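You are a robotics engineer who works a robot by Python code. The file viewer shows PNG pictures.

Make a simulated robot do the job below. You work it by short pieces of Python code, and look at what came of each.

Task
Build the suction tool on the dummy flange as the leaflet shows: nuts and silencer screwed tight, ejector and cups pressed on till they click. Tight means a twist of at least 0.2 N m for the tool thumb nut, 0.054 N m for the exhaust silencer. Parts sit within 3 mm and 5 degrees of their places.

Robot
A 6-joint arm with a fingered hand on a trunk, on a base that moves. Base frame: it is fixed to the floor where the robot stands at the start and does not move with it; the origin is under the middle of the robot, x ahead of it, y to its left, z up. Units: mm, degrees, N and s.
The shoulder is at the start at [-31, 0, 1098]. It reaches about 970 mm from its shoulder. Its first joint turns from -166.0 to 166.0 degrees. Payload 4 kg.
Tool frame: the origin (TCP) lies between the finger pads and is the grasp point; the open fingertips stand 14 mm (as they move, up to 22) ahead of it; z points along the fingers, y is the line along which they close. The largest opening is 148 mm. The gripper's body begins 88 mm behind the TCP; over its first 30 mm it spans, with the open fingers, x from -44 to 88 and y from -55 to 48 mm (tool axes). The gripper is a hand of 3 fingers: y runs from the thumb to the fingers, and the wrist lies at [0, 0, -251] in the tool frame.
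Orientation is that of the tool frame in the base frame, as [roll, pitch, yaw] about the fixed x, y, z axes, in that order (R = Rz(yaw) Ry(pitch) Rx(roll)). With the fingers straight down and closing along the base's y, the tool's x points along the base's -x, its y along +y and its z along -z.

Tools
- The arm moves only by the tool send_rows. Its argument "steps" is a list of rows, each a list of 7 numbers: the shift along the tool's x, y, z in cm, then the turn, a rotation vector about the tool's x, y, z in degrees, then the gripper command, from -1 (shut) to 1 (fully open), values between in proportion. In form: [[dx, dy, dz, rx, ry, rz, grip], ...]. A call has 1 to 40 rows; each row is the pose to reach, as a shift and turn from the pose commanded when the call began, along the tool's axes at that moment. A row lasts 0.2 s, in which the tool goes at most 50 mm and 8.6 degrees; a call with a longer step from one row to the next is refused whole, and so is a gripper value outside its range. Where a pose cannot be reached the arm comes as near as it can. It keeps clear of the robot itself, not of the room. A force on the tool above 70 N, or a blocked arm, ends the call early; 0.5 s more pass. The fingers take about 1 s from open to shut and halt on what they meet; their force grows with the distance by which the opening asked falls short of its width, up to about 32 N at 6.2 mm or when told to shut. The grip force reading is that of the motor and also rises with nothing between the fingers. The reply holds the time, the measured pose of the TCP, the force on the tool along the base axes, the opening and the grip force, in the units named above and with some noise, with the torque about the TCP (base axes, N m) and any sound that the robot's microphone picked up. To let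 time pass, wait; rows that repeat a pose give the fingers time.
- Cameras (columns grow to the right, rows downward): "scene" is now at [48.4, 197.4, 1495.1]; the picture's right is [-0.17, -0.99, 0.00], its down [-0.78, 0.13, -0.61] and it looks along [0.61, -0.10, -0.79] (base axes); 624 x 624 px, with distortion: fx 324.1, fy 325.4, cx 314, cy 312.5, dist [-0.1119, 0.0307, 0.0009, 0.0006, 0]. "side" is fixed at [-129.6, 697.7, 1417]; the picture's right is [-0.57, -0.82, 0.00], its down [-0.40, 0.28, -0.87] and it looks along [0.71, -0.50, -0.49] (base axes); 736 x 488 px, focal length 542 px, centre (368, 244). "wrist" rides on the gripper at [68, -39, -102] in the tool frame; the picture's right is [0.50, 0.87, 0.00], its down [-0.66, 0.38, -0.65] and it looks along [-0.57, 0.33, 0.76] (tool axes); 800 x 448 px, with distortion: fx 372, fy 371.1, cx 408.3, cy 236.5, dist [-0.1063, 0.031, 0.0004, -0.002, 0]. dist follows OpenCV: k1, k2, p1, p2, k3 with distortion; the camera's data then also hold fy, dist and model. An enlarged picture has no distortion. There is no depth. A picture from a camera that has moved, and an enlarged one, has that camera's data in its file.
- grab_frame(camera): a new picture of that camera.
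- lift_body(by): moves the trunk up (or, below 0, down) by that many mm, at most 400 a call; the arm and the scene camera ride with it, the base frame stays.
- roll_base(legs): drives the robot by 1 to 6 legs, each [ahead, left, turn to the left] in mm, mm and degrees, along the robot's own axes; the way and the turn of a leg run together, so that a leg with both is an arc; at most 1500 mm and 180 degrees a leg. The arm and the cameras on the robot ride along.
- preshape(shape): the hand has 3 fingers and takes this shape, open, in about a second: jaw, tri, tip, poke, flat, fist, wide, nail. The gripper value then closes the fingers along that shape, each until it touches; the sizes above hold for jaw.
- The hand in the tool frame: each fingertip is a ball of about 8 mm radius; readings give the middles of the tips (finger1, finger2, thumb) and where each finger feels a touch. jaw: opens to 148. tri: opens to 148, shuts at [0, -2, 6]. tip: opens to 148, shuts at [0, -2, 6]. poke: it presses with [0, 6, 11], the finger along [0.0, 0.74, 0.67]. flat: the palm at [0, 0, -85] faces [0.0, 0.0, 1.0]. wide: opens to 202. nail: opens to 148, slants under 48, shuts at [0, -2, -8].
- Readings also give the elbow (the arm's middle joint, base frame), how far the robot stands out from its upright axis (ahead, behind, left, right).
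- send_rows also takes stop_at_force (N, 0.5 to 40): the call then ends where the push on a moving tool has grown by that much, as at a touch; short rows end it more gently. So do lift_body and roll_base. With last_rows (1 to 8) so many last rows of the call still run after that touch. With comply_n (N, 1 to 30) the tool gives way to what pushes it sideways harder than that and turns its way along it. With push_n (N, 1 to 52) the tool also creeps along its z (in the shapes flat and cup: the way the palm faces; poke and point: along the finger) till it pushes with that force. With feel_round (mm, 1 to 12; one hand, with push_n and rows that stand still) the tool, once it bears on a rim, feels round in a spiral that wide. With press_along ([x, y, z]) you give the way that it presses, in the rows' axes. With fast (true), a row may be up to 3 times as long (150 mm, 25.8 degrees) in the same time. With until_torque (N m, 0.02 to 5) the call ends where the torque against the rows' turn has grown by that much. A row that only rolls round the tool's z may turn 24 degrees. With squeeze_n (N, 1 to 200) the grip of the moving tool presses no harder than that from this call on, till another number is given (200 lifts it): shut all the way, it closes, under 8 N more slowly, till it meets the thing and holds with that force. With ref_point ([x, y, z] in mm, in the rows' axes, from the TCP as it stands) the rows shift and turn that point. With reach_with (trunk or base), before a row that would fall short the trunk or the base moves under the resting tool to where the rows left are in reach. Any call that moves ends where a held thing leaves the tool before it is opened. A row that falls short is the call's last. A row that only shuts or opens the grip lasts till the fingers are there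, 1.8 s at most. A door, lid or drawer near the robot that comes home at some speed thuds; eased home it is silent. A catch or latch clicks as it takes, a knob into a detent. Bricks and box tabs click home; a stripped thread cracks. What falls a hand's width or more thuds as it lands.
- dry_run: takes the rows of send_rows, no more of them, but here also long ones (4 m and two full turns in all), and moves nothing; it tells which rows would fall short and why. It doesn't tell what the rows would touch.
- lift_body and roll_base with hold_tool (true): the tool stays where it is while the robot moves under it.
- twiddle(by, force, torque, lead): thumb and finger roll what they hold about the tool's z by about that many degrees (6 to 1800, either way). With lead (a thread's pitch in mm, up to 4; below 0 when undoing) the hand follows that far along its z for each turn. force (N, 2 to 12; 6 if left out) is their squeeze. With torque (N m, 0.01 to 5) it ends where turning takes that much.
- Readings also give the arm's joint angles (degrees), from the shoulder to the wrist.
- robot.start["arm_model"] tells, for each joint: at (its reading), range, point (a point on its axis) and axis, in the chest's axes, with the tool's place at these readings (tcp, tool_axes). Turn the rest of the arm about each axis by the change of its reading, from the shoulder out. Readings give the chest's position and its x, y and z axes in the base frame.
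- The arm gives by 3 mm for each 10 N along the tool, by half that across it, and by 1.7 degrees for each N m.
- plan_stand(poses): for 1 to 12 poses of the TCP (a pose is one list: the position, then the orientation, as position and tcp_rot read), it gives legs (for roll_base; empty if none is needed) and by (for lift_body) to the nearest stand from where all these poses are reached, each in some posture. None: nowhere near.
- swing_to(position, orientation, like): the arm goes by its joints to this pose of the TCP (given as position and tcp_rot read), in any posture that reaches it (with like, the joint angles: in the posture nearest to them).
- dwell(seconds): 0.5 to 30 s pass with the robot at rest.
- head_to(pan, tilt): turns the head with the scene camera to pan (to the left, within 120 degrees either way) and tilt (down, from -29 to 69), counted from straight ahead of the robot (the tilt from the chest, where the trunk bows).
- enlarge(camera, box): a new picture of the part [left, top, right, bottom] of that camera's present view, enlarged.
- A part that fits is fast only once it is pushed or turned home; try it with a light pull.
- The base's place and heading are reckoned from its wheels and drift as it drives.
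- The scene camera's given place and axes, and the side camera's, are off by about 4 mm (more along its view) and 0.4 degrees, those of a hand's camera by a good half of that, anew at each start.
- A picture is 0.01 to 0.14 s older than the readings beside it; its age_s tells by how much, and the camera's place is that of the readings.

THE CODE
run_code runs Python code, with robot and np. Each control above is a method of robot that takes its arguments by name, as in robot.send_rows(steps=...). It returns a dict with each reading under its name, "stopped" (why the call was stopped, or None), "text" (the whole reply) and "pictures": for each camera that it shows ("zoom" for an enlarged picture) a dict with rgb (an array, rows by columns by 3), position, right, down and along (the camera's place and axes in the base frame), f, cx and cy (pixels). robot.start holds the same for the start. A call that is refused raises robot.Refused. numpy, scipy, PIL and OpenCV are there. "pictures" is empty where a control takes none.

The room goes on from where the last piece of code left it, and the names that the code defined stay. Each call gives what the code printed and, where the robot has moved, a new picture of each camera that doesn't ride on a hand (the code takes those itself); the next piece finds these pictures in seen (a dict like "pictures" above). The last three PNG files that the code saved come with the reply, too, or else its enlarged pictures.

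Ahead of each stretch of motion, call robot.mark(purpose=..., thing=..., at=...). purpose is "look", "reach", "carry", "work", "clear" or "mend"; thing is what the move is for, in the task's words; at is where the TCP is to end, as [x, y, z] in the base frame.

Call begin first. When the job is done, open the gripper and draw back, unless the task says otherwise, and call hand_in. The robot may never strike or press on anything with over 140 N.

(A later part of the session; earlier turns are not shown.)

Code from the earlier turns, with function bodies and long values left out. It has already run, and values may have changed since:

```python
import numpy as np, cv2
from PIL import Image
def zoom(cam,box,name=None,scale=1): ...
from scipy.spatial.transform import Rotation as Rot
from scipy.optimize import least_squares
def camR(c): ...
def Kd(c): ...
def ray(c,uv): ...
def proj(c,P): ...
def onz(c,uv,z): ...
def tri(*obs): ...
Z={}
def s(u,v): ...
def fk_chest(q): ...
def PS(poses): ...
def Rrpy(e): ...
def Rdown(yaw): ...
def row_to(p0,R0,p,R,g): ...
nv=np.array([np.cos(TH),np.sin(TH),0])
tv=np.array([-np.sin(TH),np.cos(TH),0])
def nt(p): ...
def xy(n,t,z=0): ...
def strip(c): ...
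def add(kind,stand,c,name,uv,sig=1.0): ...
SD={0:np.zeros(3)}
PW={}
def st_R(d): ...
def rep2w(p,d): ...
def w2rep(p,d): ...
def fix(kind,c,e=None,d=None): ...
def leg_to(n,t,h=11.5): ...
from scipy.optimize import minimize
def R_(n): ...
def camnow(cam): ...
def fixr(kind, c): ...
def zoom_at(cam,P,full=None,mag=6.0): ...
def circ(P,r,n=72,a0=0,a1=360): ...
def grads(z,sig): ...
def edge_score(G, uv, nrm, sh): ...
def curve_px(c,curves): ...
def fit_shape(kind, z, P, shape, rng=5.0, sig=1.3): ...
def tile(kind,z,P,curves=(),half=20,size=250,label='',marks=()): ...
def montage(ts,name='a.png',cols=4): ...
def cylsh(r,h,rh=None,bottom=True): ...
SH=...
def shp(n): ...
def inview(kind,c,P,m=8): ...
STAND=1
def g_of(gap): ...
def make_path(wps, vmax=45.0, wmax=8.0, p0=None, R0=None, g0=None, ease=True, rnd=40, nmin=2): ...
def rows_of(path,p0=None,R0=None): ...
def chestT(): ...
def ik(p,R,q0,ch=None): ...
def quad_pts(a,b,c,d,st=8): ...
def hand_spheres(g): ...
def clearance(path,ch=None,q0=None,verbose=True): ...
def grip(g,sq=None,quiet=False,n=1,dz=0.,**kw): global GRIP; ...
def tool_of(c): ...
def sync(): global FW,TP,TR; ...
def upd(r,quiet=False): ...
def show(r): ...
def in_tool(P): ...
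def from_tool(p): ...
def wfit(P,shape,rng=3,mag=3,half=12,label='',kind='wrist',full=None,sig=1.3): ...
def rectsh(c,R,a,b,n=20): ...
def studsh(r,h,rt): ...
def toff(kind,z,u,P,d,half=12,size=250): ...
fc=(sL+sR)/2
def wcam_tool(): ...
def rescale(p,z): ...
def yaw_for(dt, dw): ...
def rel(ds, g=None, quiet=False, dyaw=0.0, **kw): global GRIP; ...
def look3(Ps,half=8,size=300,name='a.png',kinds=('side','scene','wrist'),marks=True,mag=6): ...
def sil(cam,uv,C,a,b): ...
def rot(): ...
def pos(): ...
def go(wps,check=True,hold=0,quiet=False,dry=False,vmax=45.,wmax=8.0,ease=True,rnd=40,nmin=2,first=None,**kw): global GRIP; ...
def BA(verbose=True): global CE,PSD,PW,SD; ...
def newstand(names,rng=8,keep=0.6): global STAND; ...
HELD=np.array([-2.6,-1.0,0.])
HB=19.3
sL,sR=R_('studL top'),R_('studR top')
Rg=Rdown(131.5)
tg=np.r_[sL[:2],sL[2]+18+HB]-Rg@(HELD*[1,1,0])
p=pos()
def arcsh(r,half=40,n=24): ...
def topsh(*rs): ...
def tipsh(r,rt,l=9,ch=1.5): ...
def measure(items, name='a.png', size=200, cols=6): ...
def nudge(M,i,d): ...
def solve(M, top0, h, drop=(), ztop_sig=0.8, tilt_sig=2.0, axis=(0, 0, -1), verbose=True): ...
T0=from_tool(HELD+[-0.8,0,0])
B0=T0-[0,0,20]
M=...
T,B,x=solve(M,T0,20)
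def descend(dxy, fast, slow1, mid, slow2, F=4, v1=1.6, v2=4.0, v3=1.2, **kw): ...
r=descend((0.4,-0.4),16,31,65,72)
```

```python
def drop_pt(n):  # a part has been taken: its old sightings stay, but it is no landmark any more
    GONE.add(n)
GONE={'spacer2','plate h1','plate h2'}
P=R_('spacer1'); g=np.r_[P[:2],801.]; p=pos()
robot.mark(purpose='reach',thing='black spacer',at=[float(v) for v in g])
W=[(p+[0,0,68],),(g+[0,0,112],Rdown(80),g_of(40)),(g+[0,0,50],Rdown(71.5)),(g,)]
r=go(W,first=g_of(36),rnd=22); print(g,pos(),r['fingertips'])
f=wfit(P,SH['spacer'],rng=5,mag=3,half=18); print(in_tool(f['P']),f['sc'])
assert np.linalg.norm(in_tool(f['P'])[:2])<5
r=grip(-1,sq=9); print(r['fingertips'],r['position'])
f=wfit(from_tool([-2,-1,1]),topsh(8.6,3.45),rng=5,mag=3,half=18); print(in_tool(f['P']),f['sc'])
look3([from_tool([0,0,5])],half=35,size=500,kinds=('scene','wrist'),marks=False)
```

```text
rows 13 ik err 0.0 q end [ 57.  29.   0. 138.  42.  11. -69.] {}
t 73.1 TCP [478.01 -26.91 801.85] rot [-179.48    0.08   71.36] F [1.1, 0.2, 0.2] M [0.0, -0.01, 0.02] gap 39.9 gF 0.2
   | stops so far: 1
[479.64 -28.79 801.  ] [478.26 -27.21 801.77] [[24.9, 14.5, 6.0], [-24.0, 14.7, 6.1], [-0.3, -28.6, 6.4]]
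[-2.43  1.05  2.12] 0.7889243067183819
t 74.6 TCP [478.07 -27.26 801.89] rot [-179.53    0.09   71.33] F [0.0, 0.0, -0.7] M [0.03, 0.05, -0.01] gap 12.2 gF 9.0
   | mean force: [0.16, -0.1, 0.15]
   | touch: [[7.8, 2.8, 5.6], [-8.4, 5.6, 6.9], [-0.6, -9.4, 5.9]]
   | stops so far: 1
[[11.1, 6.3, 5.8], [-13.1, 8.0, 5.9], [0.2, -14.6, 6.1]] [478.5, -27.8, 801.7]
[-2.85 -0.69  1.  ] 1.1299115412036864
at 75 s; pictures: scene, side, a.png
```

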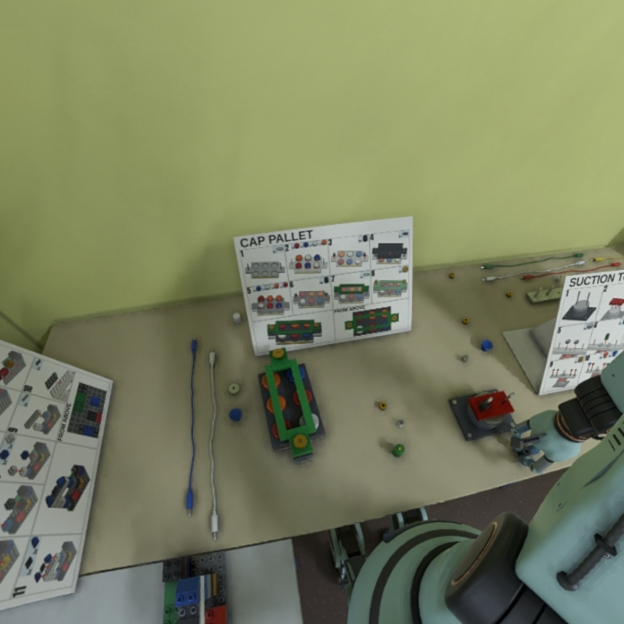

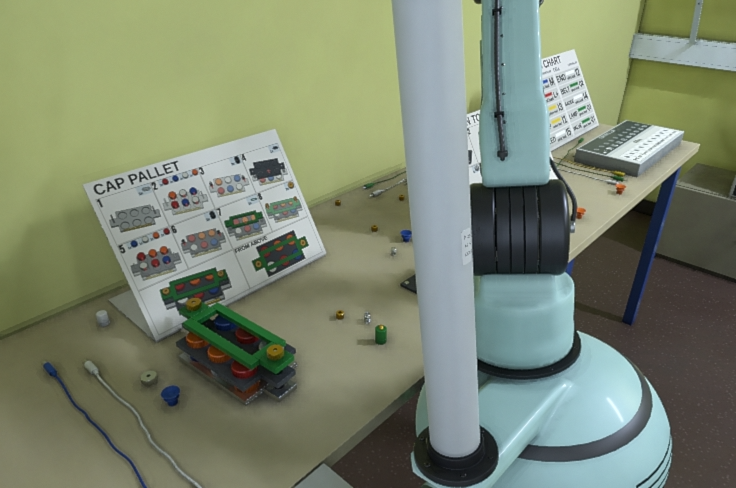

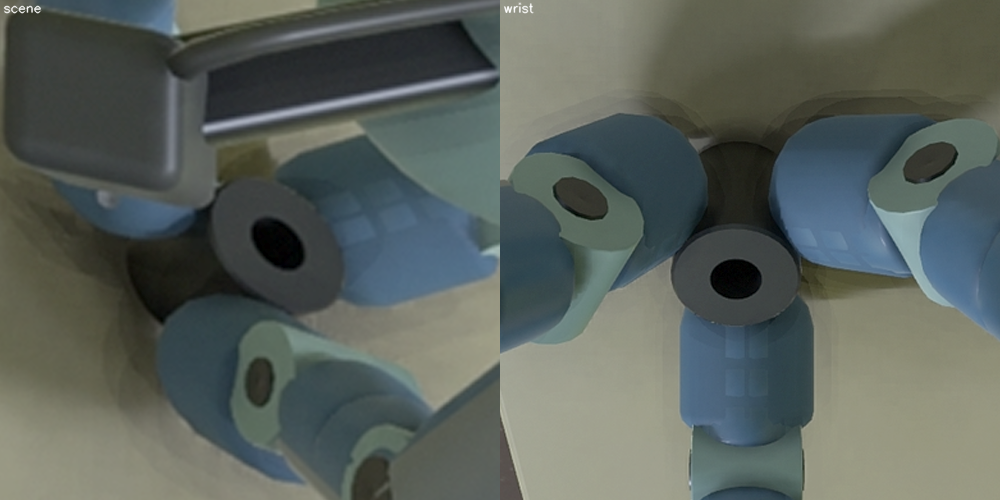

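```python
GONE.add('spacer1'); HELD=np.array([-2.1,-1.1,2.0]); HB=21.9
Rg=rot(); tg=np.r_[sR[:2],sR[2]+19+HB]-Rg@(HELD*[1,1,0]); tg[:2]-=(Rg@[0,0,HB])[:2]
robot.mark(purpose='carry',thing='black spacer',at=[float(sR[0]),float(sR[1]),857.])
p=pos()
r=go([(np.r_[p[:2],935],),(tg+[0,0,6],),(tg,)],rnd=40,hold=1); print(tg,pos(),r['fingertips'])
look3([from_tool([0,0,22])],half=45,size=500,kinds=('scene','wrist'),marks=False,name='b.png')
T0=from_tool(HELD); B0=T0-[0,0,20]
M=measure([('wrist','top',T0,topsh(8.6,3.45),3,12),('wrist','bot',B0+[0,0,.5],arcsh(9,35),2.5,12),('wrist','studR',sR,tipsh(3,1.9),2.5,8),('wrist','studL',sL,tipsh(3,1.9),2.5,8),
           ('scene','top',T0,topsh(8.6,3.45),3,12),('scene','bot',B0+[0,0,.5],arcsh(9,35),2.5,12)])
T,B,x=solve(M,T0,19.5); print('err',B-sR,T-sR)
```

```text
rows 9 ik err 0.0 q end [ 44.  12.   0. 128.  11.  35. -22.] {}
t 76.6 TCP [576.66  14.88 925.22] rot [-179.67    0.12   71.24] F [0.1, 0.1, 0.9] M [0.02, 0.0, 0.04] gap 12.6 gF 9.6
   | touch: [[6.4, 2.8, 6.4], [-7.5, 5.0, 6.0], [-1.1, -8.5, 6.0]]
   | stops so far: 1
[576.01  14.71 925.56] [576.18  14.94 926.71] [[11.1, 6.3, 5.8], [-13.1, 8.0, 5.9], [0.2, -14.6, 6.1]]
shot [0.16 1.48 1.95] top [575.25  13.8  926.48] +- [0.28 0.49 0.67] tilt [0.61 4.64] +- [0.95 0.91] bottom [575.45  15.38 906.98] 
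 res [ 0.1 -0.2  1.1 -0.1 -0.5  1.8  0.  -0.9 -0.   0.1  0.8  0.8]
err [ 1.33  2.29 22.3 ] [ 1.12  0.71 41.8 ]
at 77 s; pictures: scene, side, b.png, a.png
```

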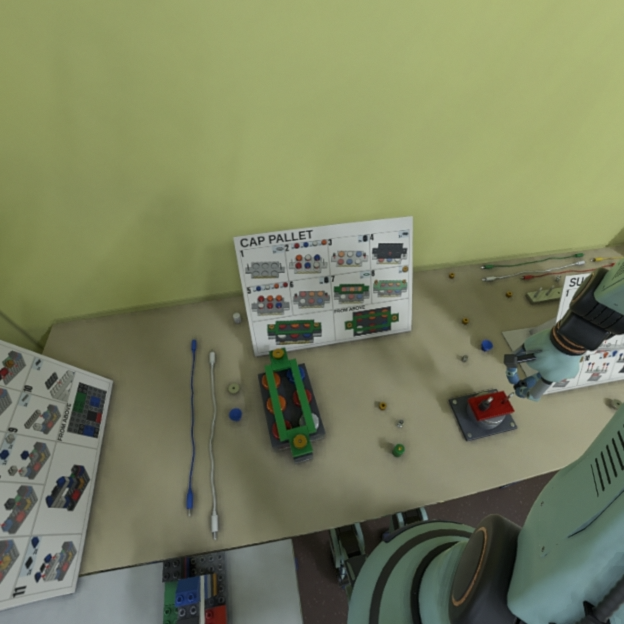

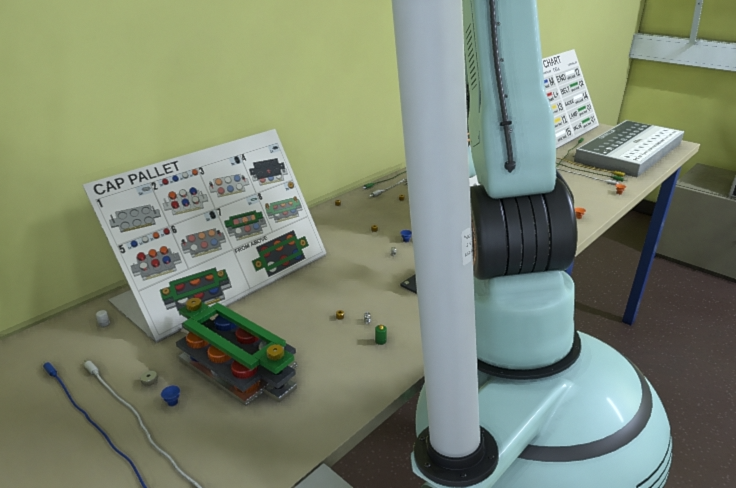

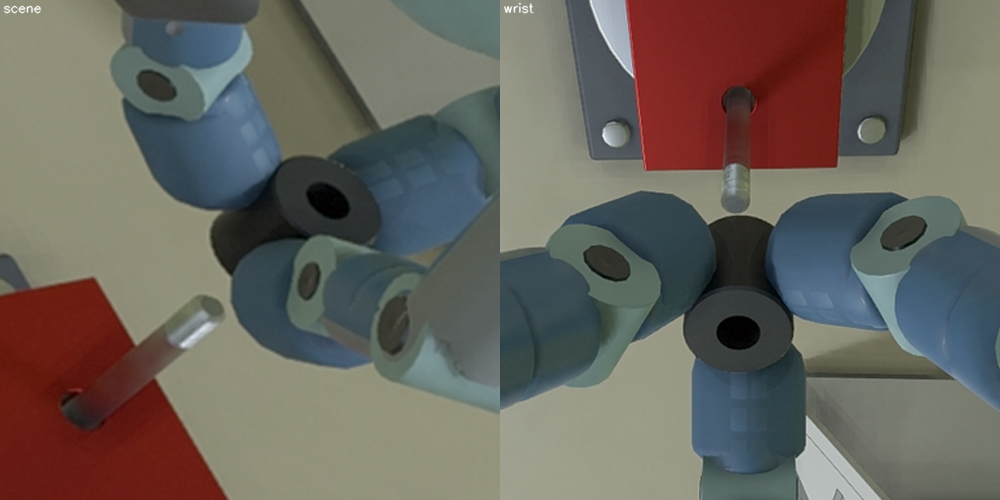

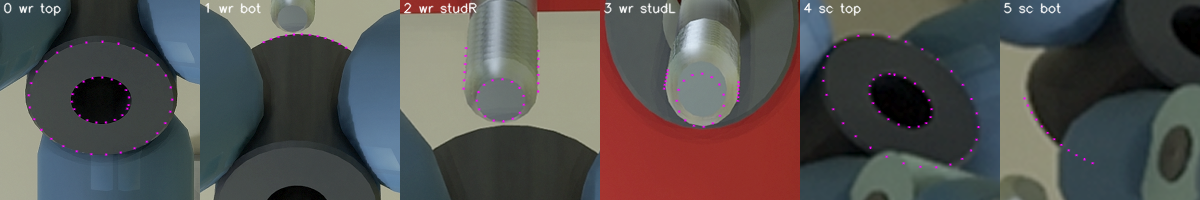

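```python
def tilted(P,r,tl,n=90,a0=0,a1=360):
    Rt=Rot.from_rotvec(np.radians([tl[1],-tl[0],0])); return np.array(P)+Rt.apply(circ([0,0,0],r,n,a0,a1))
def fit_free(kind,z,P,mk,x0,steps,sig=1.3):
    c=fixr(kind,z); G=grads(z,sig)
    def sc(x):
        uv,nrm=curve_px(c,mk(x*steps+x0)); return -edge_score(G,uv,nrm,np.zeros((1,2)))[0]
    s_=minimize(sc,np.zeros(len(x0)),method='Nelder-Mead',options=dict(initial_simplex=np.r_[np.zeros((1,len(x0))),np.eye(len(x0))],xatol=.02,fatol=1e-5,maxiter=1500))
    return s_.x*steps+x0,-s_.fun
znow=zoom_at('wrist',T0,FW,4); ts=[]
for z,P in((f['z'],f['P']),(znow,M[0]['Q'])):
    c=fixr('wrist',z); d=c['position']-P; e=d[:2]/np.linalg.norm(d[:2]); a=np.degrees(np.arctan2(e[1],e[0]))
    mk=lambda x:[tilted(np.r_[x[:2],P[2]],x[2],e*x[4]),tilted(np.r_[x[:2],P[2]],x[3],e*x[4],50)]
    x,sc=fit_free('wrist',z,P,mk,np.r_[P[:2],8.6,3.45,0],np.array([.2,.2,.15,.1,1.5])); print(x,sc)
    Pt=np.r_[x[:2],P[2]]; u,Q,sc=fit_shape('wrist',z,Pt-[0,0,19.5],arcsh(9,35),rng=2.5); print('bottom - top along view',(Q-Pt)[:2]@e,(Q-Pt)[:2]@[e[1],-e[0]])
    ts.append(tile('wrist',z,Pt-[0,0,6],mk(x)+arcsh(9,35)(Q,c),half=16,size=500))
montage(ts)
```

```text
[476.49 -29.71   8.67   3.59   1.57] 1.1682964978483061
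bottom - top along view 1.5863871736821529 -0.08506732205083238
[575.33  11.25   8.73   3.63   0.75] 1.0793682902346644
bottom - top along view 1.7722360926475158 0.06352806850142129
at 77 s; pictures: a.png
```

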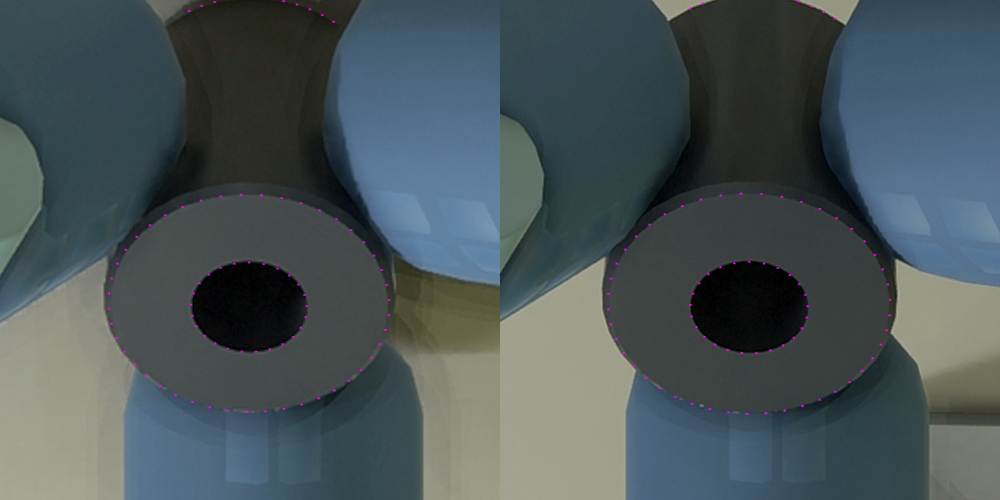

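```python
nudge(M,3,(1,-10)); nudge(M,2,(2,-2))
M+=measure([('wrist','screwFR',R_('screwFR'),SH['screw'],3.5,8),('scene','studR',sR,tipsh(3,1.9),2,8)]); print(M[-1]['Q']-sR)
T,B,x=solve(M,T0,20,drop=(1,5,7),ztop_sig=1.5); e=T-sR; print('err',e)
assert np.linalg.norm(e[:2])<2.5
gap=e[2]-20.5
r=descend(-e[:2],gap-2.5,gap+13,gap+46,gap+53)
look3([np.r_[sR[:2],pos()[2]-10]],half=45,size=500,kinds=('scene','wrist'),marks=False,name='b.png')
```

```text
[-0.    0.23  0.  ]
shot [0.11 0.62 0.77] top [575.1   13.97 926.77] +- [0.3  0.52 0.72] tilt [0. 0.] +- [2. 2.] bottom [575.1   13.97 906.77] 
 res [ 0.3 -0.3 -0.8  0.9  0.2 -0.9  0.2  0.1  0.2  0.3]
err [ 0.97  0.88 42.1 ]
t 82.3 TCP [574.79  14.95 858.62] rot [-179.8     0.05   71.3 ] F [-0.5, 0.3, 1.9] M [-0.02, -0.02, -0.02] gap 12.7 gF 8.8
   | touch: [[6.1, 4.3, 5.8], [-8.2, 4.9, 6.7], [-1.0, -9.0, 6.1]]
   | stops so far: 1
   | stopped in row 26: the force on the tool changed by as much as was asked; the commanded pose now lies on the row's line, as far along as the tool got
went down 68.3 of 74.59619888471263
at 82 s; pictures: scene, side, a.png, b.png
```

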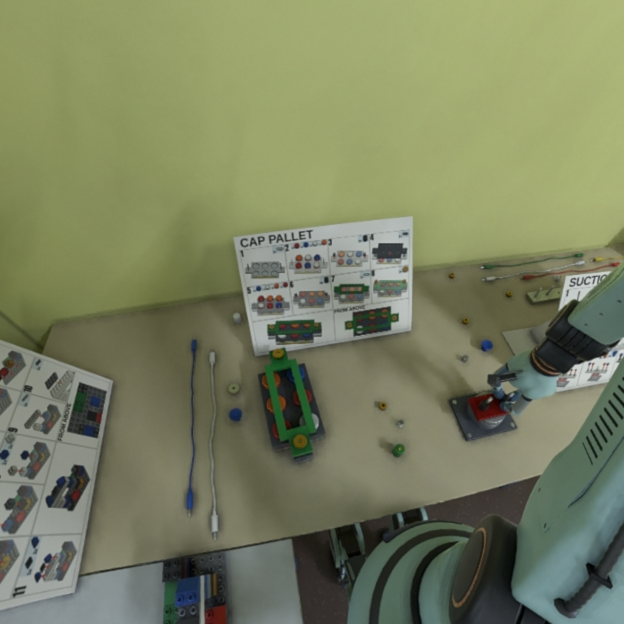

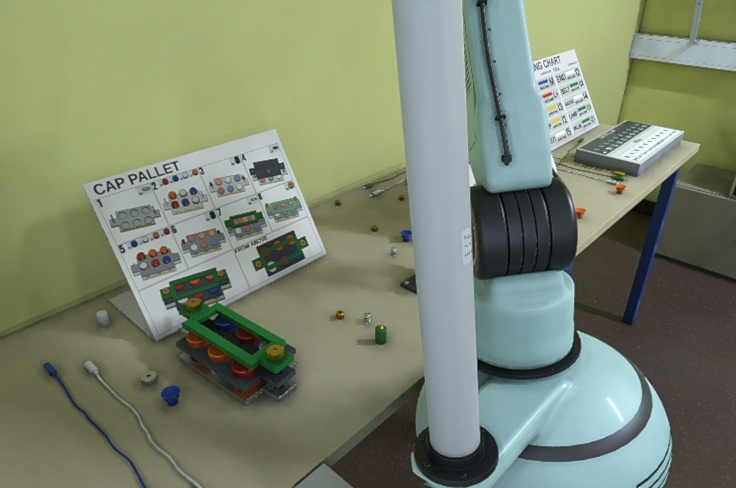

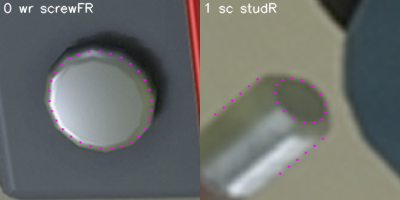

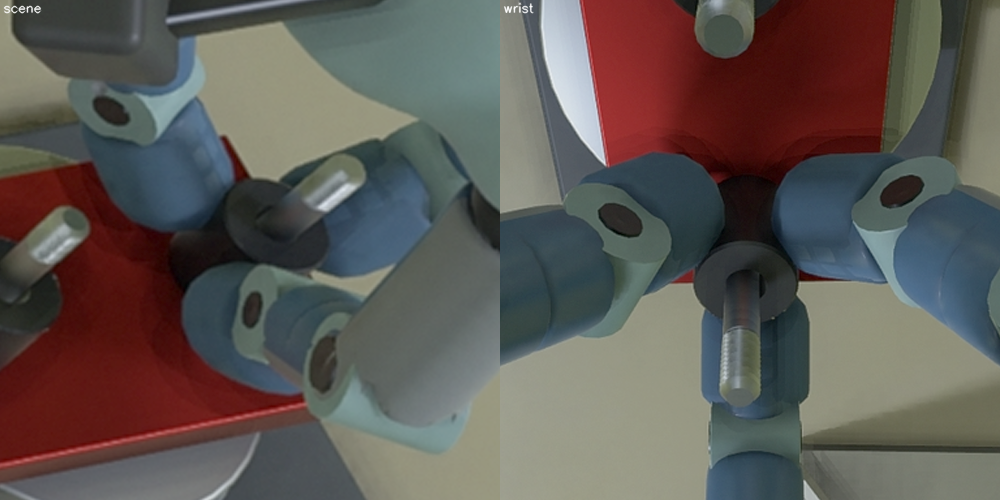

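```python
p=pos(); up=xy(660,-110,1110)
robot.mark(purpose='clear',thing='black spacer',at=[float(v) for v in up])
r=go([(p+[0,0,75],),(up,Rdown(101.5),g_of(80))],first=g_of(36),rnd=25)
look3([np.r_[fc[:2],850]],half=60,size=500,kinds=('scene',),marks=False,name='b.png')
Z['s5']=zoom('scene',[500,245,604,349],'a.png',1.5)
Image.fromarray(FW['rgb']).save('c.png')
```

```text
rows 8 ik err 0.0 q end [ 39.   6.   0.  99.   6.  68. -41.] {}
t 85.3 TCP [ 668.17   21.32 1109.75] rot [-179.95    0.07  101.48] F [0.0, 0.3, 0.1] M [-0.02, 0.01, 0.02] gap 78.7 gF 0.1
   | stops so far: 1
at 85 s; pictures: scene, side, b.png, a.png, c.png
```

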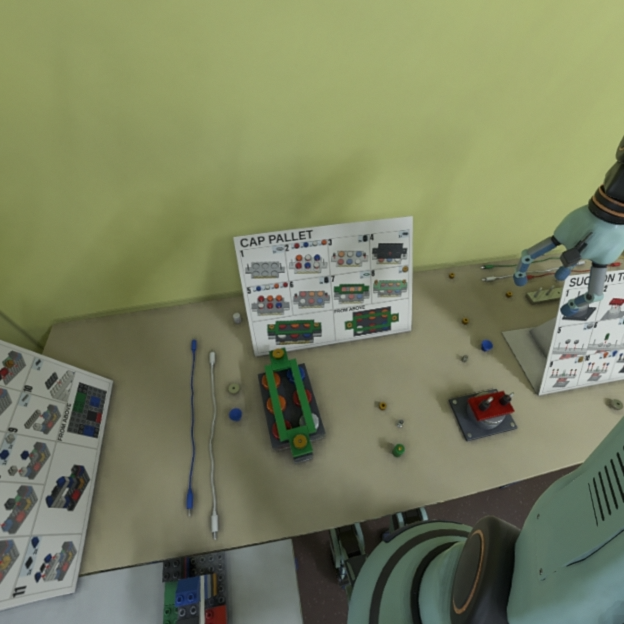

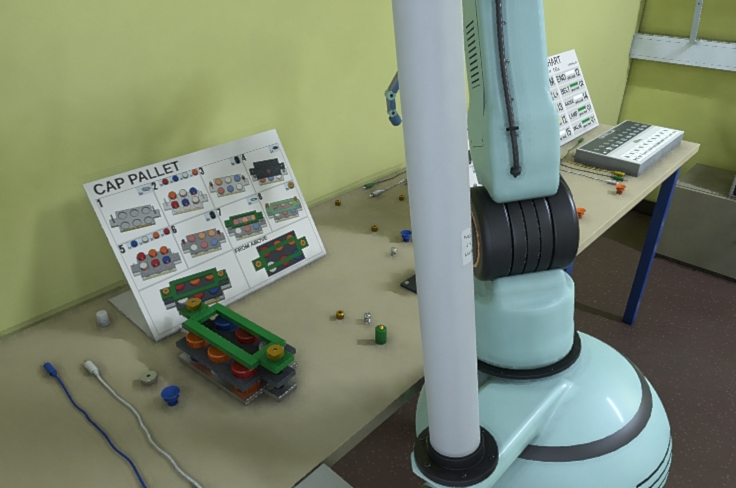

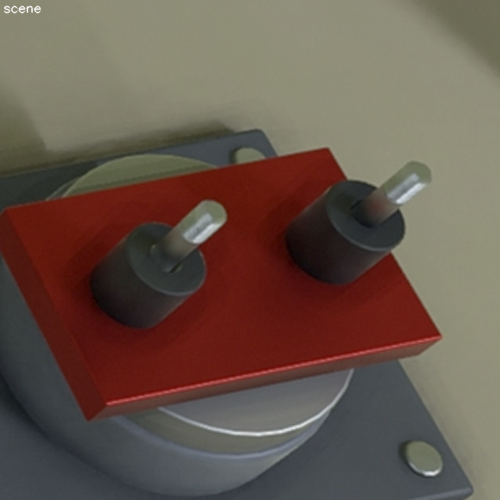

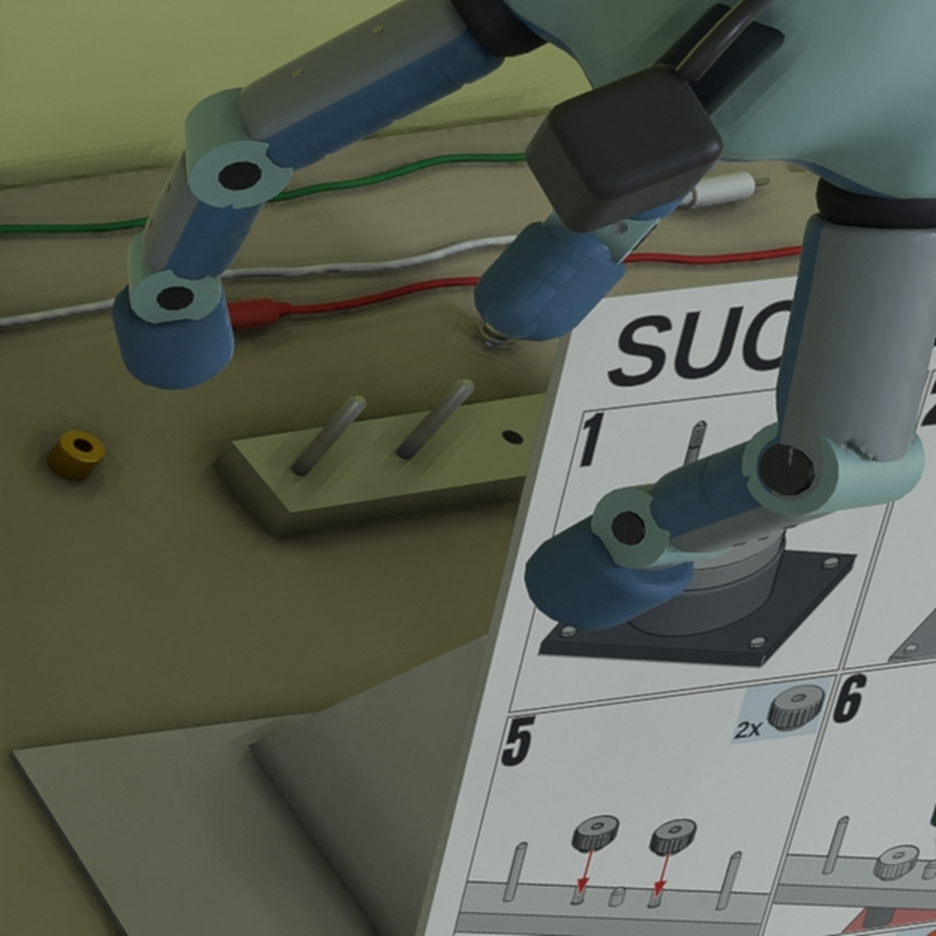

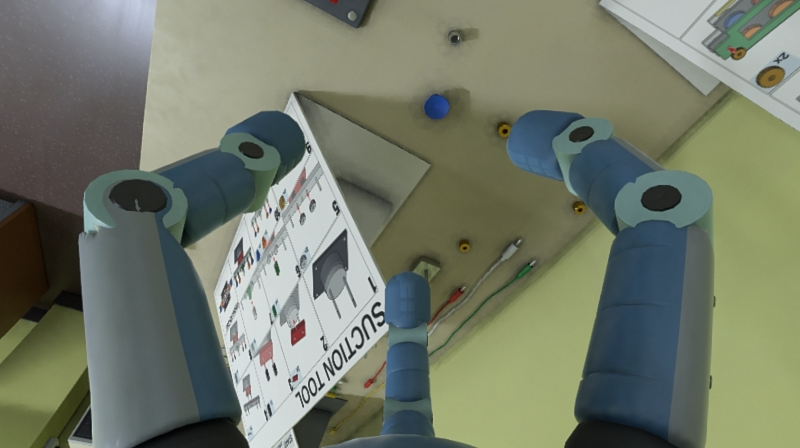

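```python
def s15(u,v): return ((u+.5)/1.5-.5,(v+.5)/1.5-.5)
cA=fixr('scene',Z['s5']); cB=fixr('side',Z['d2']); BAR={}
for k,(a,b) in {'pin1 base':((300,469),(877,283)),'pin2 base':((404,453),(944,250)),'hole':((513,437),(1010,218)),'pin1 top':((358,400),(881,194)),'pin2 top':((467,384),(949,166)),'c near top':((291,512),(886,308)),'c far top':((232,440),(815,286)),'c near bot':((277,536),(885,339)),'spring3 bot':((493,338),(962,182))}.items():
    P,e=tri((cA,s15(*a)),(cB,s(*b))); BAR[k]=P; print(k,P,nt(P),e)
for n in['nut2','nut1','ejector tip','or1','or2']: print(n,nt(R_(n)))
```

```text
pin1 base [ 929.27 -228.08  792.03] [ 865.15 -408.77  792.03] [0.05, 0.05]
pin2 base [ 938.06 -270.24  792.61] [ 865.35 -451.83  792.61] [0.19, 0.19]
hole [ 947.85 -314.81  792.46] [ 866.06 -497.46  792.46] [0.27, 0.27]
pin1 top [ 929.32 -227.76  830.07] [ 865.26 -408.46  830.07] [0.04, 0.04]
pin2 top [ 941.75 -273.98  826.94] [ 868.22 -456.24  826.94] [0.3, 0.3]
c near top [ 906.99 -214.63  793.05] [ 845.99 -391.14  793.05] [0.44, 0.44]
c far top [ 946.22 -210.75  788.99] [ 885.2  -395.17  788.99] [0.21, 0.21]
c near bot [ 906.96 -215.98  779.59] [ 845.69 -392.46  779.59] [1.21, 1.21]
spring3 bot [1015.76 -348.12  777.25] [ 925.97 -543.64  777.25] [0.36, 0.36]
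nut2 [ 515.39 -421.38  792.09]
nut1 [725.57 484.81 792.11]
ejector tip [522.24 146.74 814.92]
or1 [ 487.   -568.68  800.58]
or2 [ 472.51 -792.77  800.63]
at 85 s; pictures: none, as the robot has not moved
```

```python
robot.mark(purpose='reach',thing='suction bar',at=[float(v) for v in xy(874,-523,795)])
r=upd(robot.roll_base(legs=[leg_to(314,-270)])); print(nt(r['robot x, y, heading']))
newstand(['bush1','bush2','bush3','bush4','nut2','blue1','or1','screwFL','screwBL','screwFR'],rng=9)
Image.fromarray(FW['rgb']).save('b.png')
```

```text
t 93.5 TCP [ 747.12 -353.78 1109.69] rot [-179.99    0.    101.88] F [0.4, -0.1, -0.2] M [-0.01, 0.02, 0.0] gap 78.7 gF 0.0
   | stops so far: 2
   | stopped in leg 1: the robot was blocked (the scanner: something stands in the base's way); the commanded pose is now the measured one
[ 319.61 -232.28   12.1 ]
bush1 [-0.53  1.57] 1.03 True; bush2 [-0.18  1.92] 1.13 True; bush3 [-0.34  2.18] 1.06 True; bush4 [0.09 2.31] 1.1 True; nut2 [0.79 1.51] 0.67 True; blue1 [-0.11  1.67] 0.83 True; or1 [0.4  1.35] 1.08 True; screwFL [-0.29  1.32] 1.36 True; screwBL [-0.41  1.43] 1.34 True; screwFR [-0.13  1.39] 1.25 True; 
rms mm 0.27 stand [ 1.24 -2.87 -0.19]
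scene [-0.41 -0.06  0.22 -0.33 -0.02 -0.1 ] +- [1.13 0.96 1.88 0.03 0.08 0.09]
side [ 0.47  2.89 -0.51  0.15  0.24  0.03] +- [2.01 1.13 2.52 0.03 0.1  0.06]
wrist [-0.59  0.03 -1.4   0.25 -0.05 -0.  ] +- [0.7  0.88 1.11 0.06 0.09 0.1 ]
  worst scene 0 T capleaf FL [2.02 0.49]
  worst scene 0 or2 [ 1.04 -1.33]
  worst wrist 0 spring1 [-0.17  1.01]
at 94 s; pictures: scene, side, c.png, b.png
```

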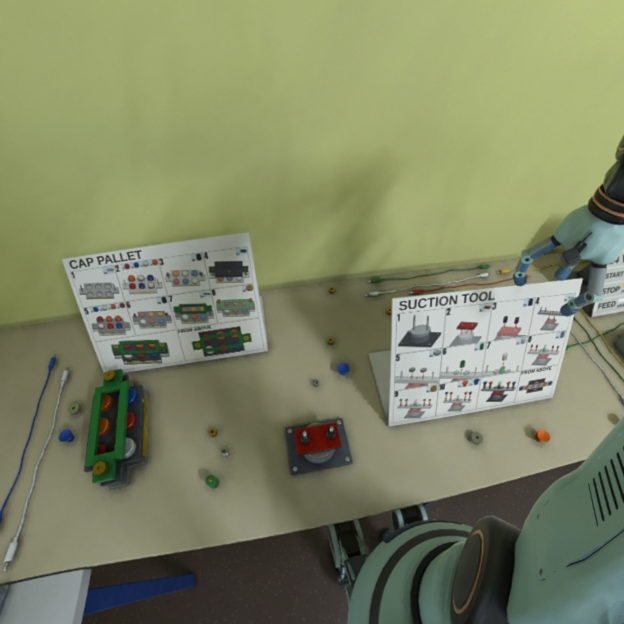

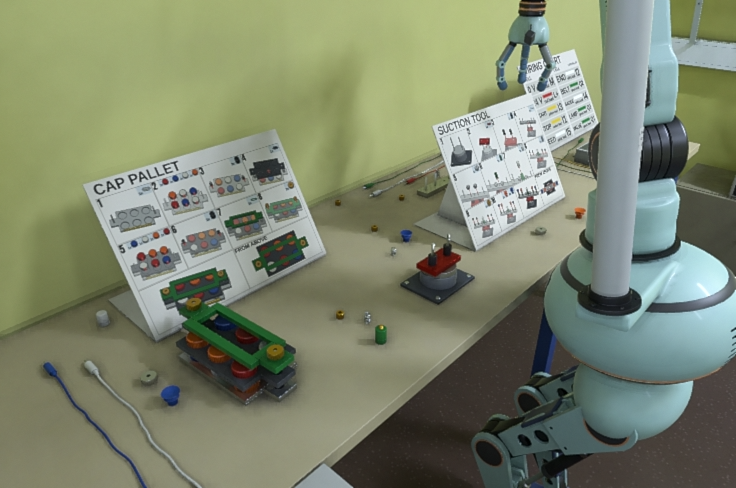

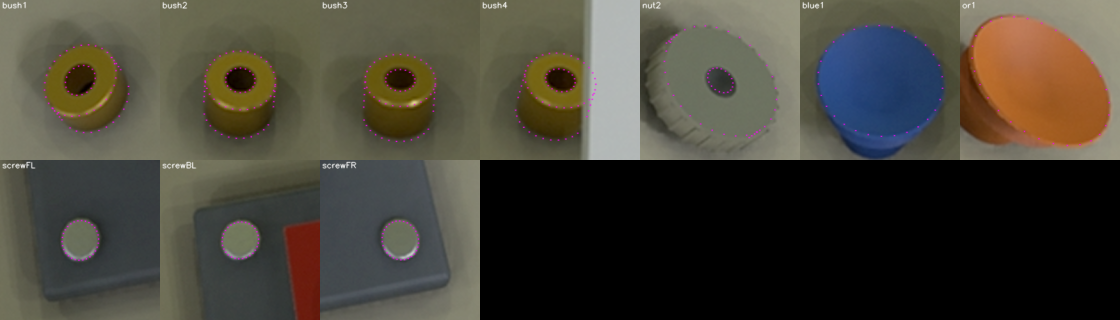

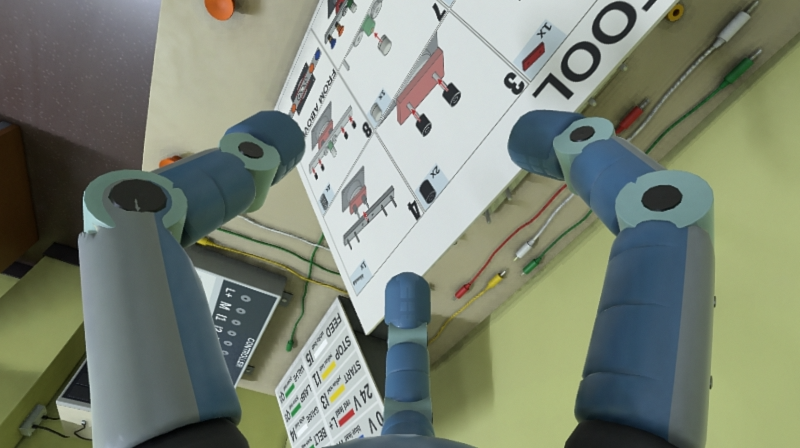

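```python
BARW={k:rep2w(v,SD[2]) for k,v in BAR.items()}
h=w2rep(BARW['hole'],SD[STAND]); bc=h-tv*26; print(nt(bc))
tg=bc+nv*8.5; tg[2]=862
robot.mark(purpose='reach',thing='suction bar',at=[float(tg[0]),float(tg[1]),795.])
W=[(xy(810,-515,1095),Rdown(101.5)),(np.r_[tg[:2],1000],),(tg,)]
clearance(make_path(W+[(np.r_[tg[:2],794],)],rnd=60))
r=go(W,rnd=60); print(tg,pos(),r['fingertips'])
Image.fromarray(FW['rgb']).save('b.png')
```

```text
[ 866.92 -521.48  792.46]
rows 13 ik err 0.0 q end [ 27.  56.   0.  63.   5.  53. -29.] {'sucleaf': (32.7, 'hand8', 3)}
rows 11 ik err 0.0 q end [ 27.  50.   0.  64.   5.  58. -29.] {'sucleaf': (32.8, 'hand8', 2)}
t 96.2 TCP [ 962.07 -335.44  860.93] rot [-179.96    0.05  101.38] F [-0.2, -0.4, -0.7] M [-0.02, 0.0, -0.02] gap 78.7 gF 0.0
   | stops so far: 2
[ 961.81 -336.48  862.  ] [ 962.14 -335.82  861.77] [[41.3, 23.8, 5.9], [-40.9, 23.1, 6.1], [-0.3, -48.1, 5.5]]
at 96 s; pictures: scene, side, b.png
```

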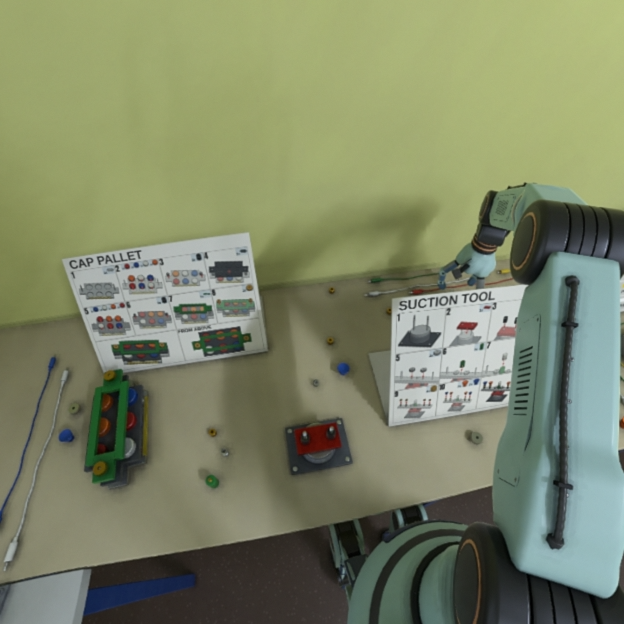

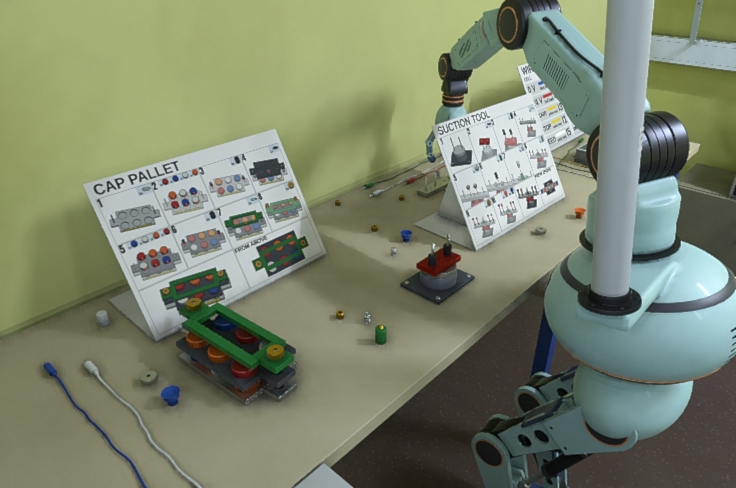

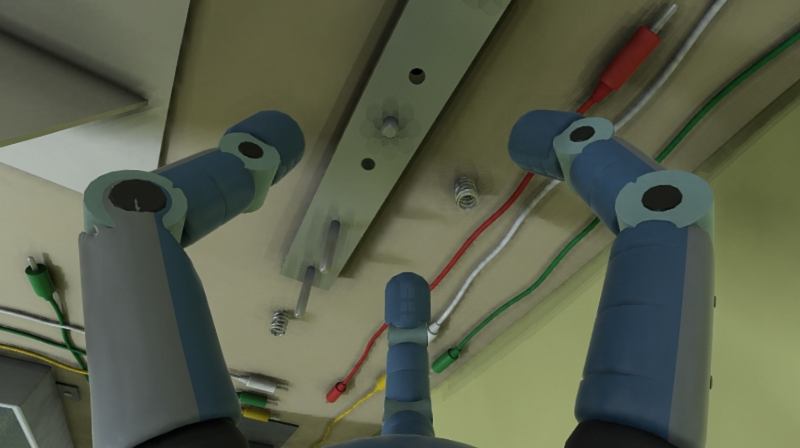

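```python
cw=fixr('wrist',FW); zb=792.3
hL=onz(cw,(417,76),zb); hR=onz(cw,(368,164),zb); s3=onz(cw,(467,200),797); s4=onz(cw,(279,330),797)
SH['spring']=topsh(5.6,4.2)
M=measure([('wrist','hL',hL,topsh(3.7),2,10),('wrist','hR',hR,topsh(3.7),2,10),('wrist','s3',s3,SH['spring'],3,20),('wrist','s4',s4,SH['spring'],3,20)],size=300)
for m in M: print(m['key'],m['Q'],nt(m['Q']),m['sc'])
hL,hR=M[0]['Q'],M[1]['Q']; bc=(hL+hR)/2; d=hL-hR; print(np.linalg.norm(d),np.degrees(np.arctan2(d[1],d[0])))
Rb=Rdown(np.degrees(np.arctan2(d[1],d[0])))
zb_=zoom('wrist',[240,0,540,340]); cur=rectsh(bc,Rb,131,18,60)+[circ(bc+Rb[:,0]*k,3,20) for k in(-115,-72,0,72)]+[circ(bc+Rb[:,0]*k+[0,0,38],3,20) for k in(-115,-72)]
Image.fromarray(tile('wrist',zb_,bc-Rb[:,0]*25,cur,half=110,size=900)).save('b.png')
ZS3,ZS4=M[2],M[3]
```

```text
hL [ 947.3 -313.5  792.3] [ 865.78 -496.06  792.3 ] 1.1497803378940106
hR [ 958.62 -364.24  792.3 ] [ 866.76 -548.05  792.3 ] 0.9611660775554811
s3 [1012.16 -343.8   797.  ] [ 923.3  -538.69  797.  ] 0.7082912966730515
s4 [ 992.36 -526.24  797.  ] [ 867.53 -713.52  797.  ] 0.7001978073406808
51.995098493247895 102.57906345347178
at 96 s; pictures: a.png, b.png
```

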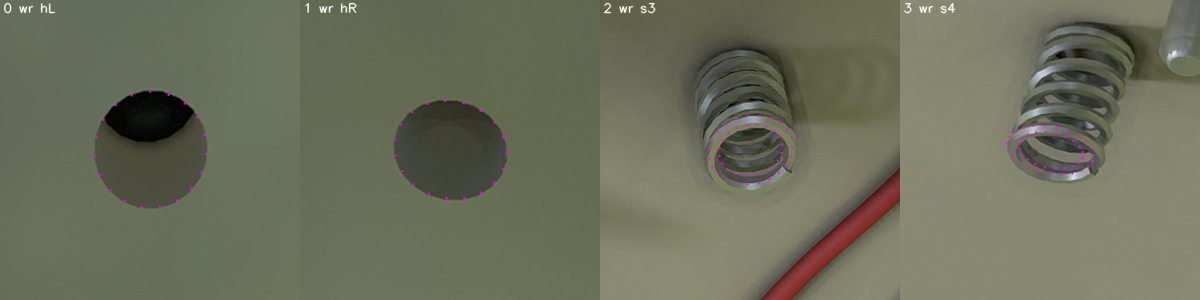

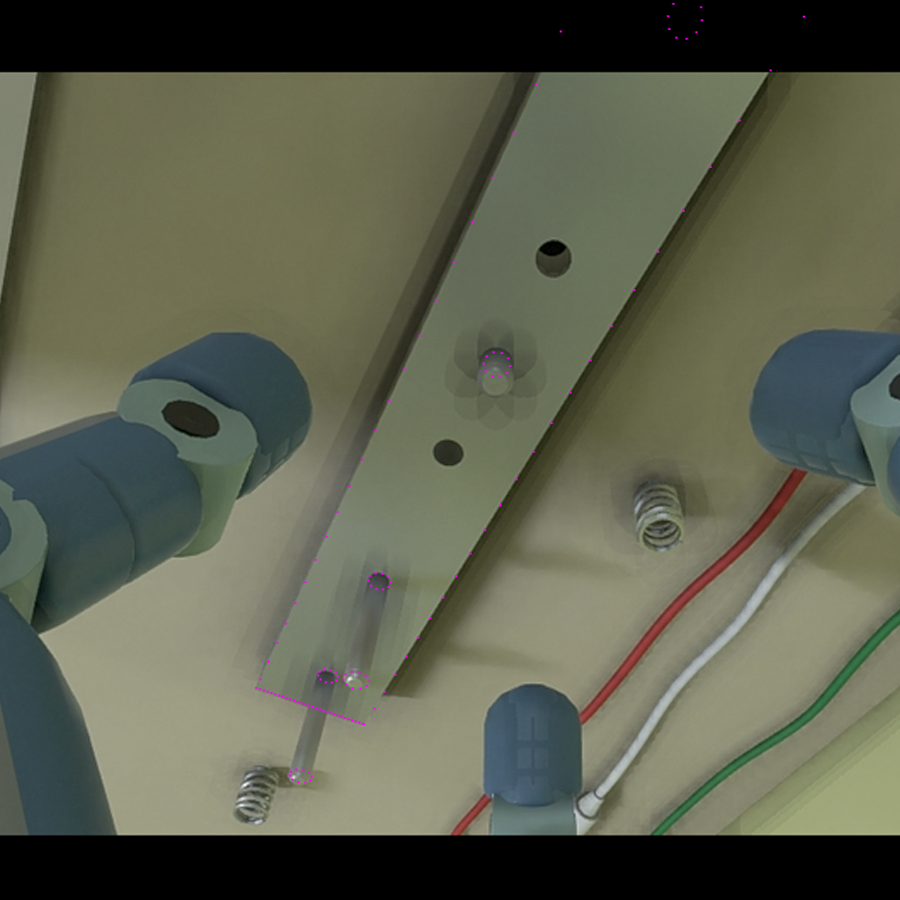

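```python
PW['spring3']=rep2w(ZS3['Q'],SD[STAND]); PW['spring4']=rep2w(ZS4['Q'],SD[STAND])
tg=bc+Rb[:,1]*8.6+(pos()-TP)*[1,1,0]
r=go([(np.r_[tg[:2],799.5],Rb)],vmax=22,quiet=True)
r=rel([[0,0,-z] for z in np.arange(1.1,9,1.1)],stop_at_force=2.5); print(pos())
r=grip(g_of(45),sq=26); print(r['fingertips'])
Image.fromarray(FW['rgb']).save('b.png')
```

```text
rows 5 ik err 0.0 q end [ 27.  56.   0.  63.   5.  53. -30.] {'sucleaf': (51.7, 'fore', 4)}
t 99.3 TCP [ 962.36 -337.23  795.15] rot [179.96   0.02 102.81] F [0.5, -0.6, 0.8] M [0.06, -0.03, 0.03] gap 79.2 gF 0.1
   | touch: [[40.9, 26.1, 16.3], -, -]
   | stops so far: 2
   | stopped in row 7: the force on the tool changed by as much as was asked; the commanded pose now lies on the row's line, as far along as the tool got
[ 962.33 -337.87  795.22]
t 100.6 TCP [ 962.35 -337.15  794.7 ] rot [-179.98    0.02  102.81] F [0.3, 0.2, -0.2] M [-0.02, 0.05, 0.03] gap 42.5 gF 7.4
   | mean force: [-0.35, 0.19, 0.3]
   | touch: [[13.0, 9.2, 2.0], [-13.1, 8.7, 1.8], [-0.5, -27.3, 5.7]]
   | stops so far: 2
[[13.2, 15.6, 2.2], [-12.6, 14.3, 1.6], [0.4, -31.5, 6.2]]
at 101 s; pictures: scene, side, b.png
```

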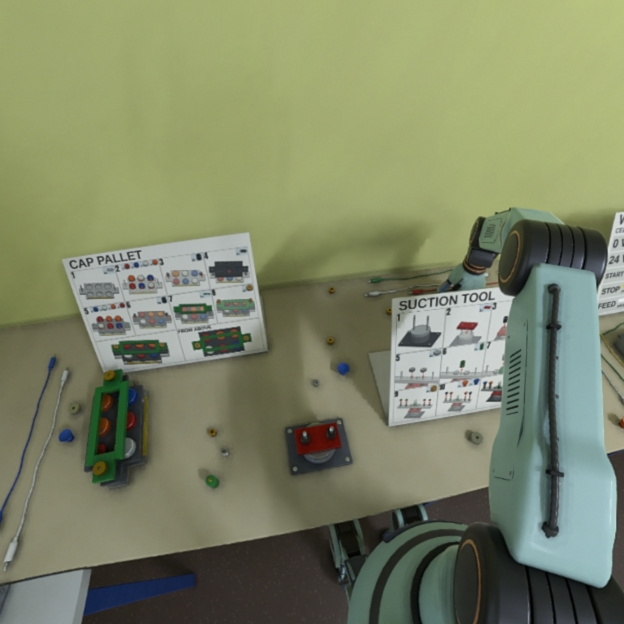

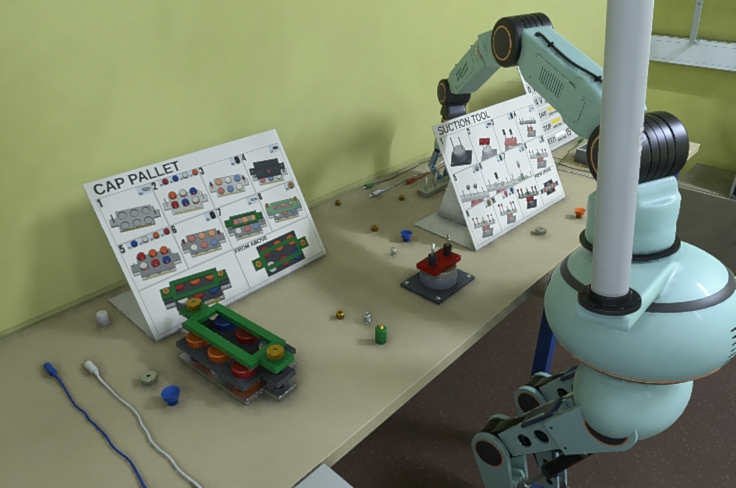

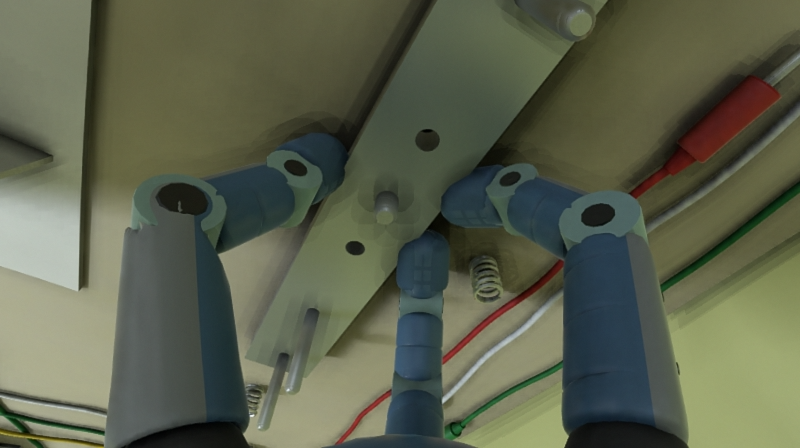

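```python
def bar_holes(H,name='a.png'):
    M=measure([('wrist','hL',from_tool(H[0]),topsh(3.7),4,10),('wrist','hR',from_tool(H[1]),topsh(3.7),4,10)],name)
    return [in_tool(m['Q']) for m in M],M
H0,_=bar_holes([in_tool(hL),in_tool(hR)]); print(H0)
robot.mark(purpose='carry',thing='suction bar',at=[float(v) for v in np.r_[R_('studL top')[:2]/2+R_('studR top')[:2]/2,872]])
r=rel([[0,0,0],[0,0,0],[0,0,4],[0,0,10]],g=g_of(30),squeeze_n=16); print(r['fingertips'])
H1,_=bar_holes(H0); print(H1)
Image.fromarray(FW['rgb']).save('b.png')
Z['d5']=zoom('side',[385,150,475,210],'c.png')
```

```text
[array([26.28, -9.  ,  2.4 ]), array([-26.23,  -9.13,   2.42])]
t 101.9 TCP [ 962.34 -338.35  804.96] rot [179.95   0.11 102.84] F [-1.1, -1.1, -2.3] M [0.01, -0.06, 0.0] gap 42.1 gF 16.5
   | touch: [[13.6, 8.9, 3.0], [-13.5, 7.7, 2.2], [-0.2, -26.3, 5.7]]
   | stops so far: 2
[[12.8, 13.4, 1.5], [-14.2, 14.3, 1.4], [0.4, -31.5, 6.2]]
[array([26.57, -9.47,  2.4 ]), array([-25.94,  -9.98,   2.41])]
at 102 s; pictures: scene, side, a.png, b.png, c.png
```

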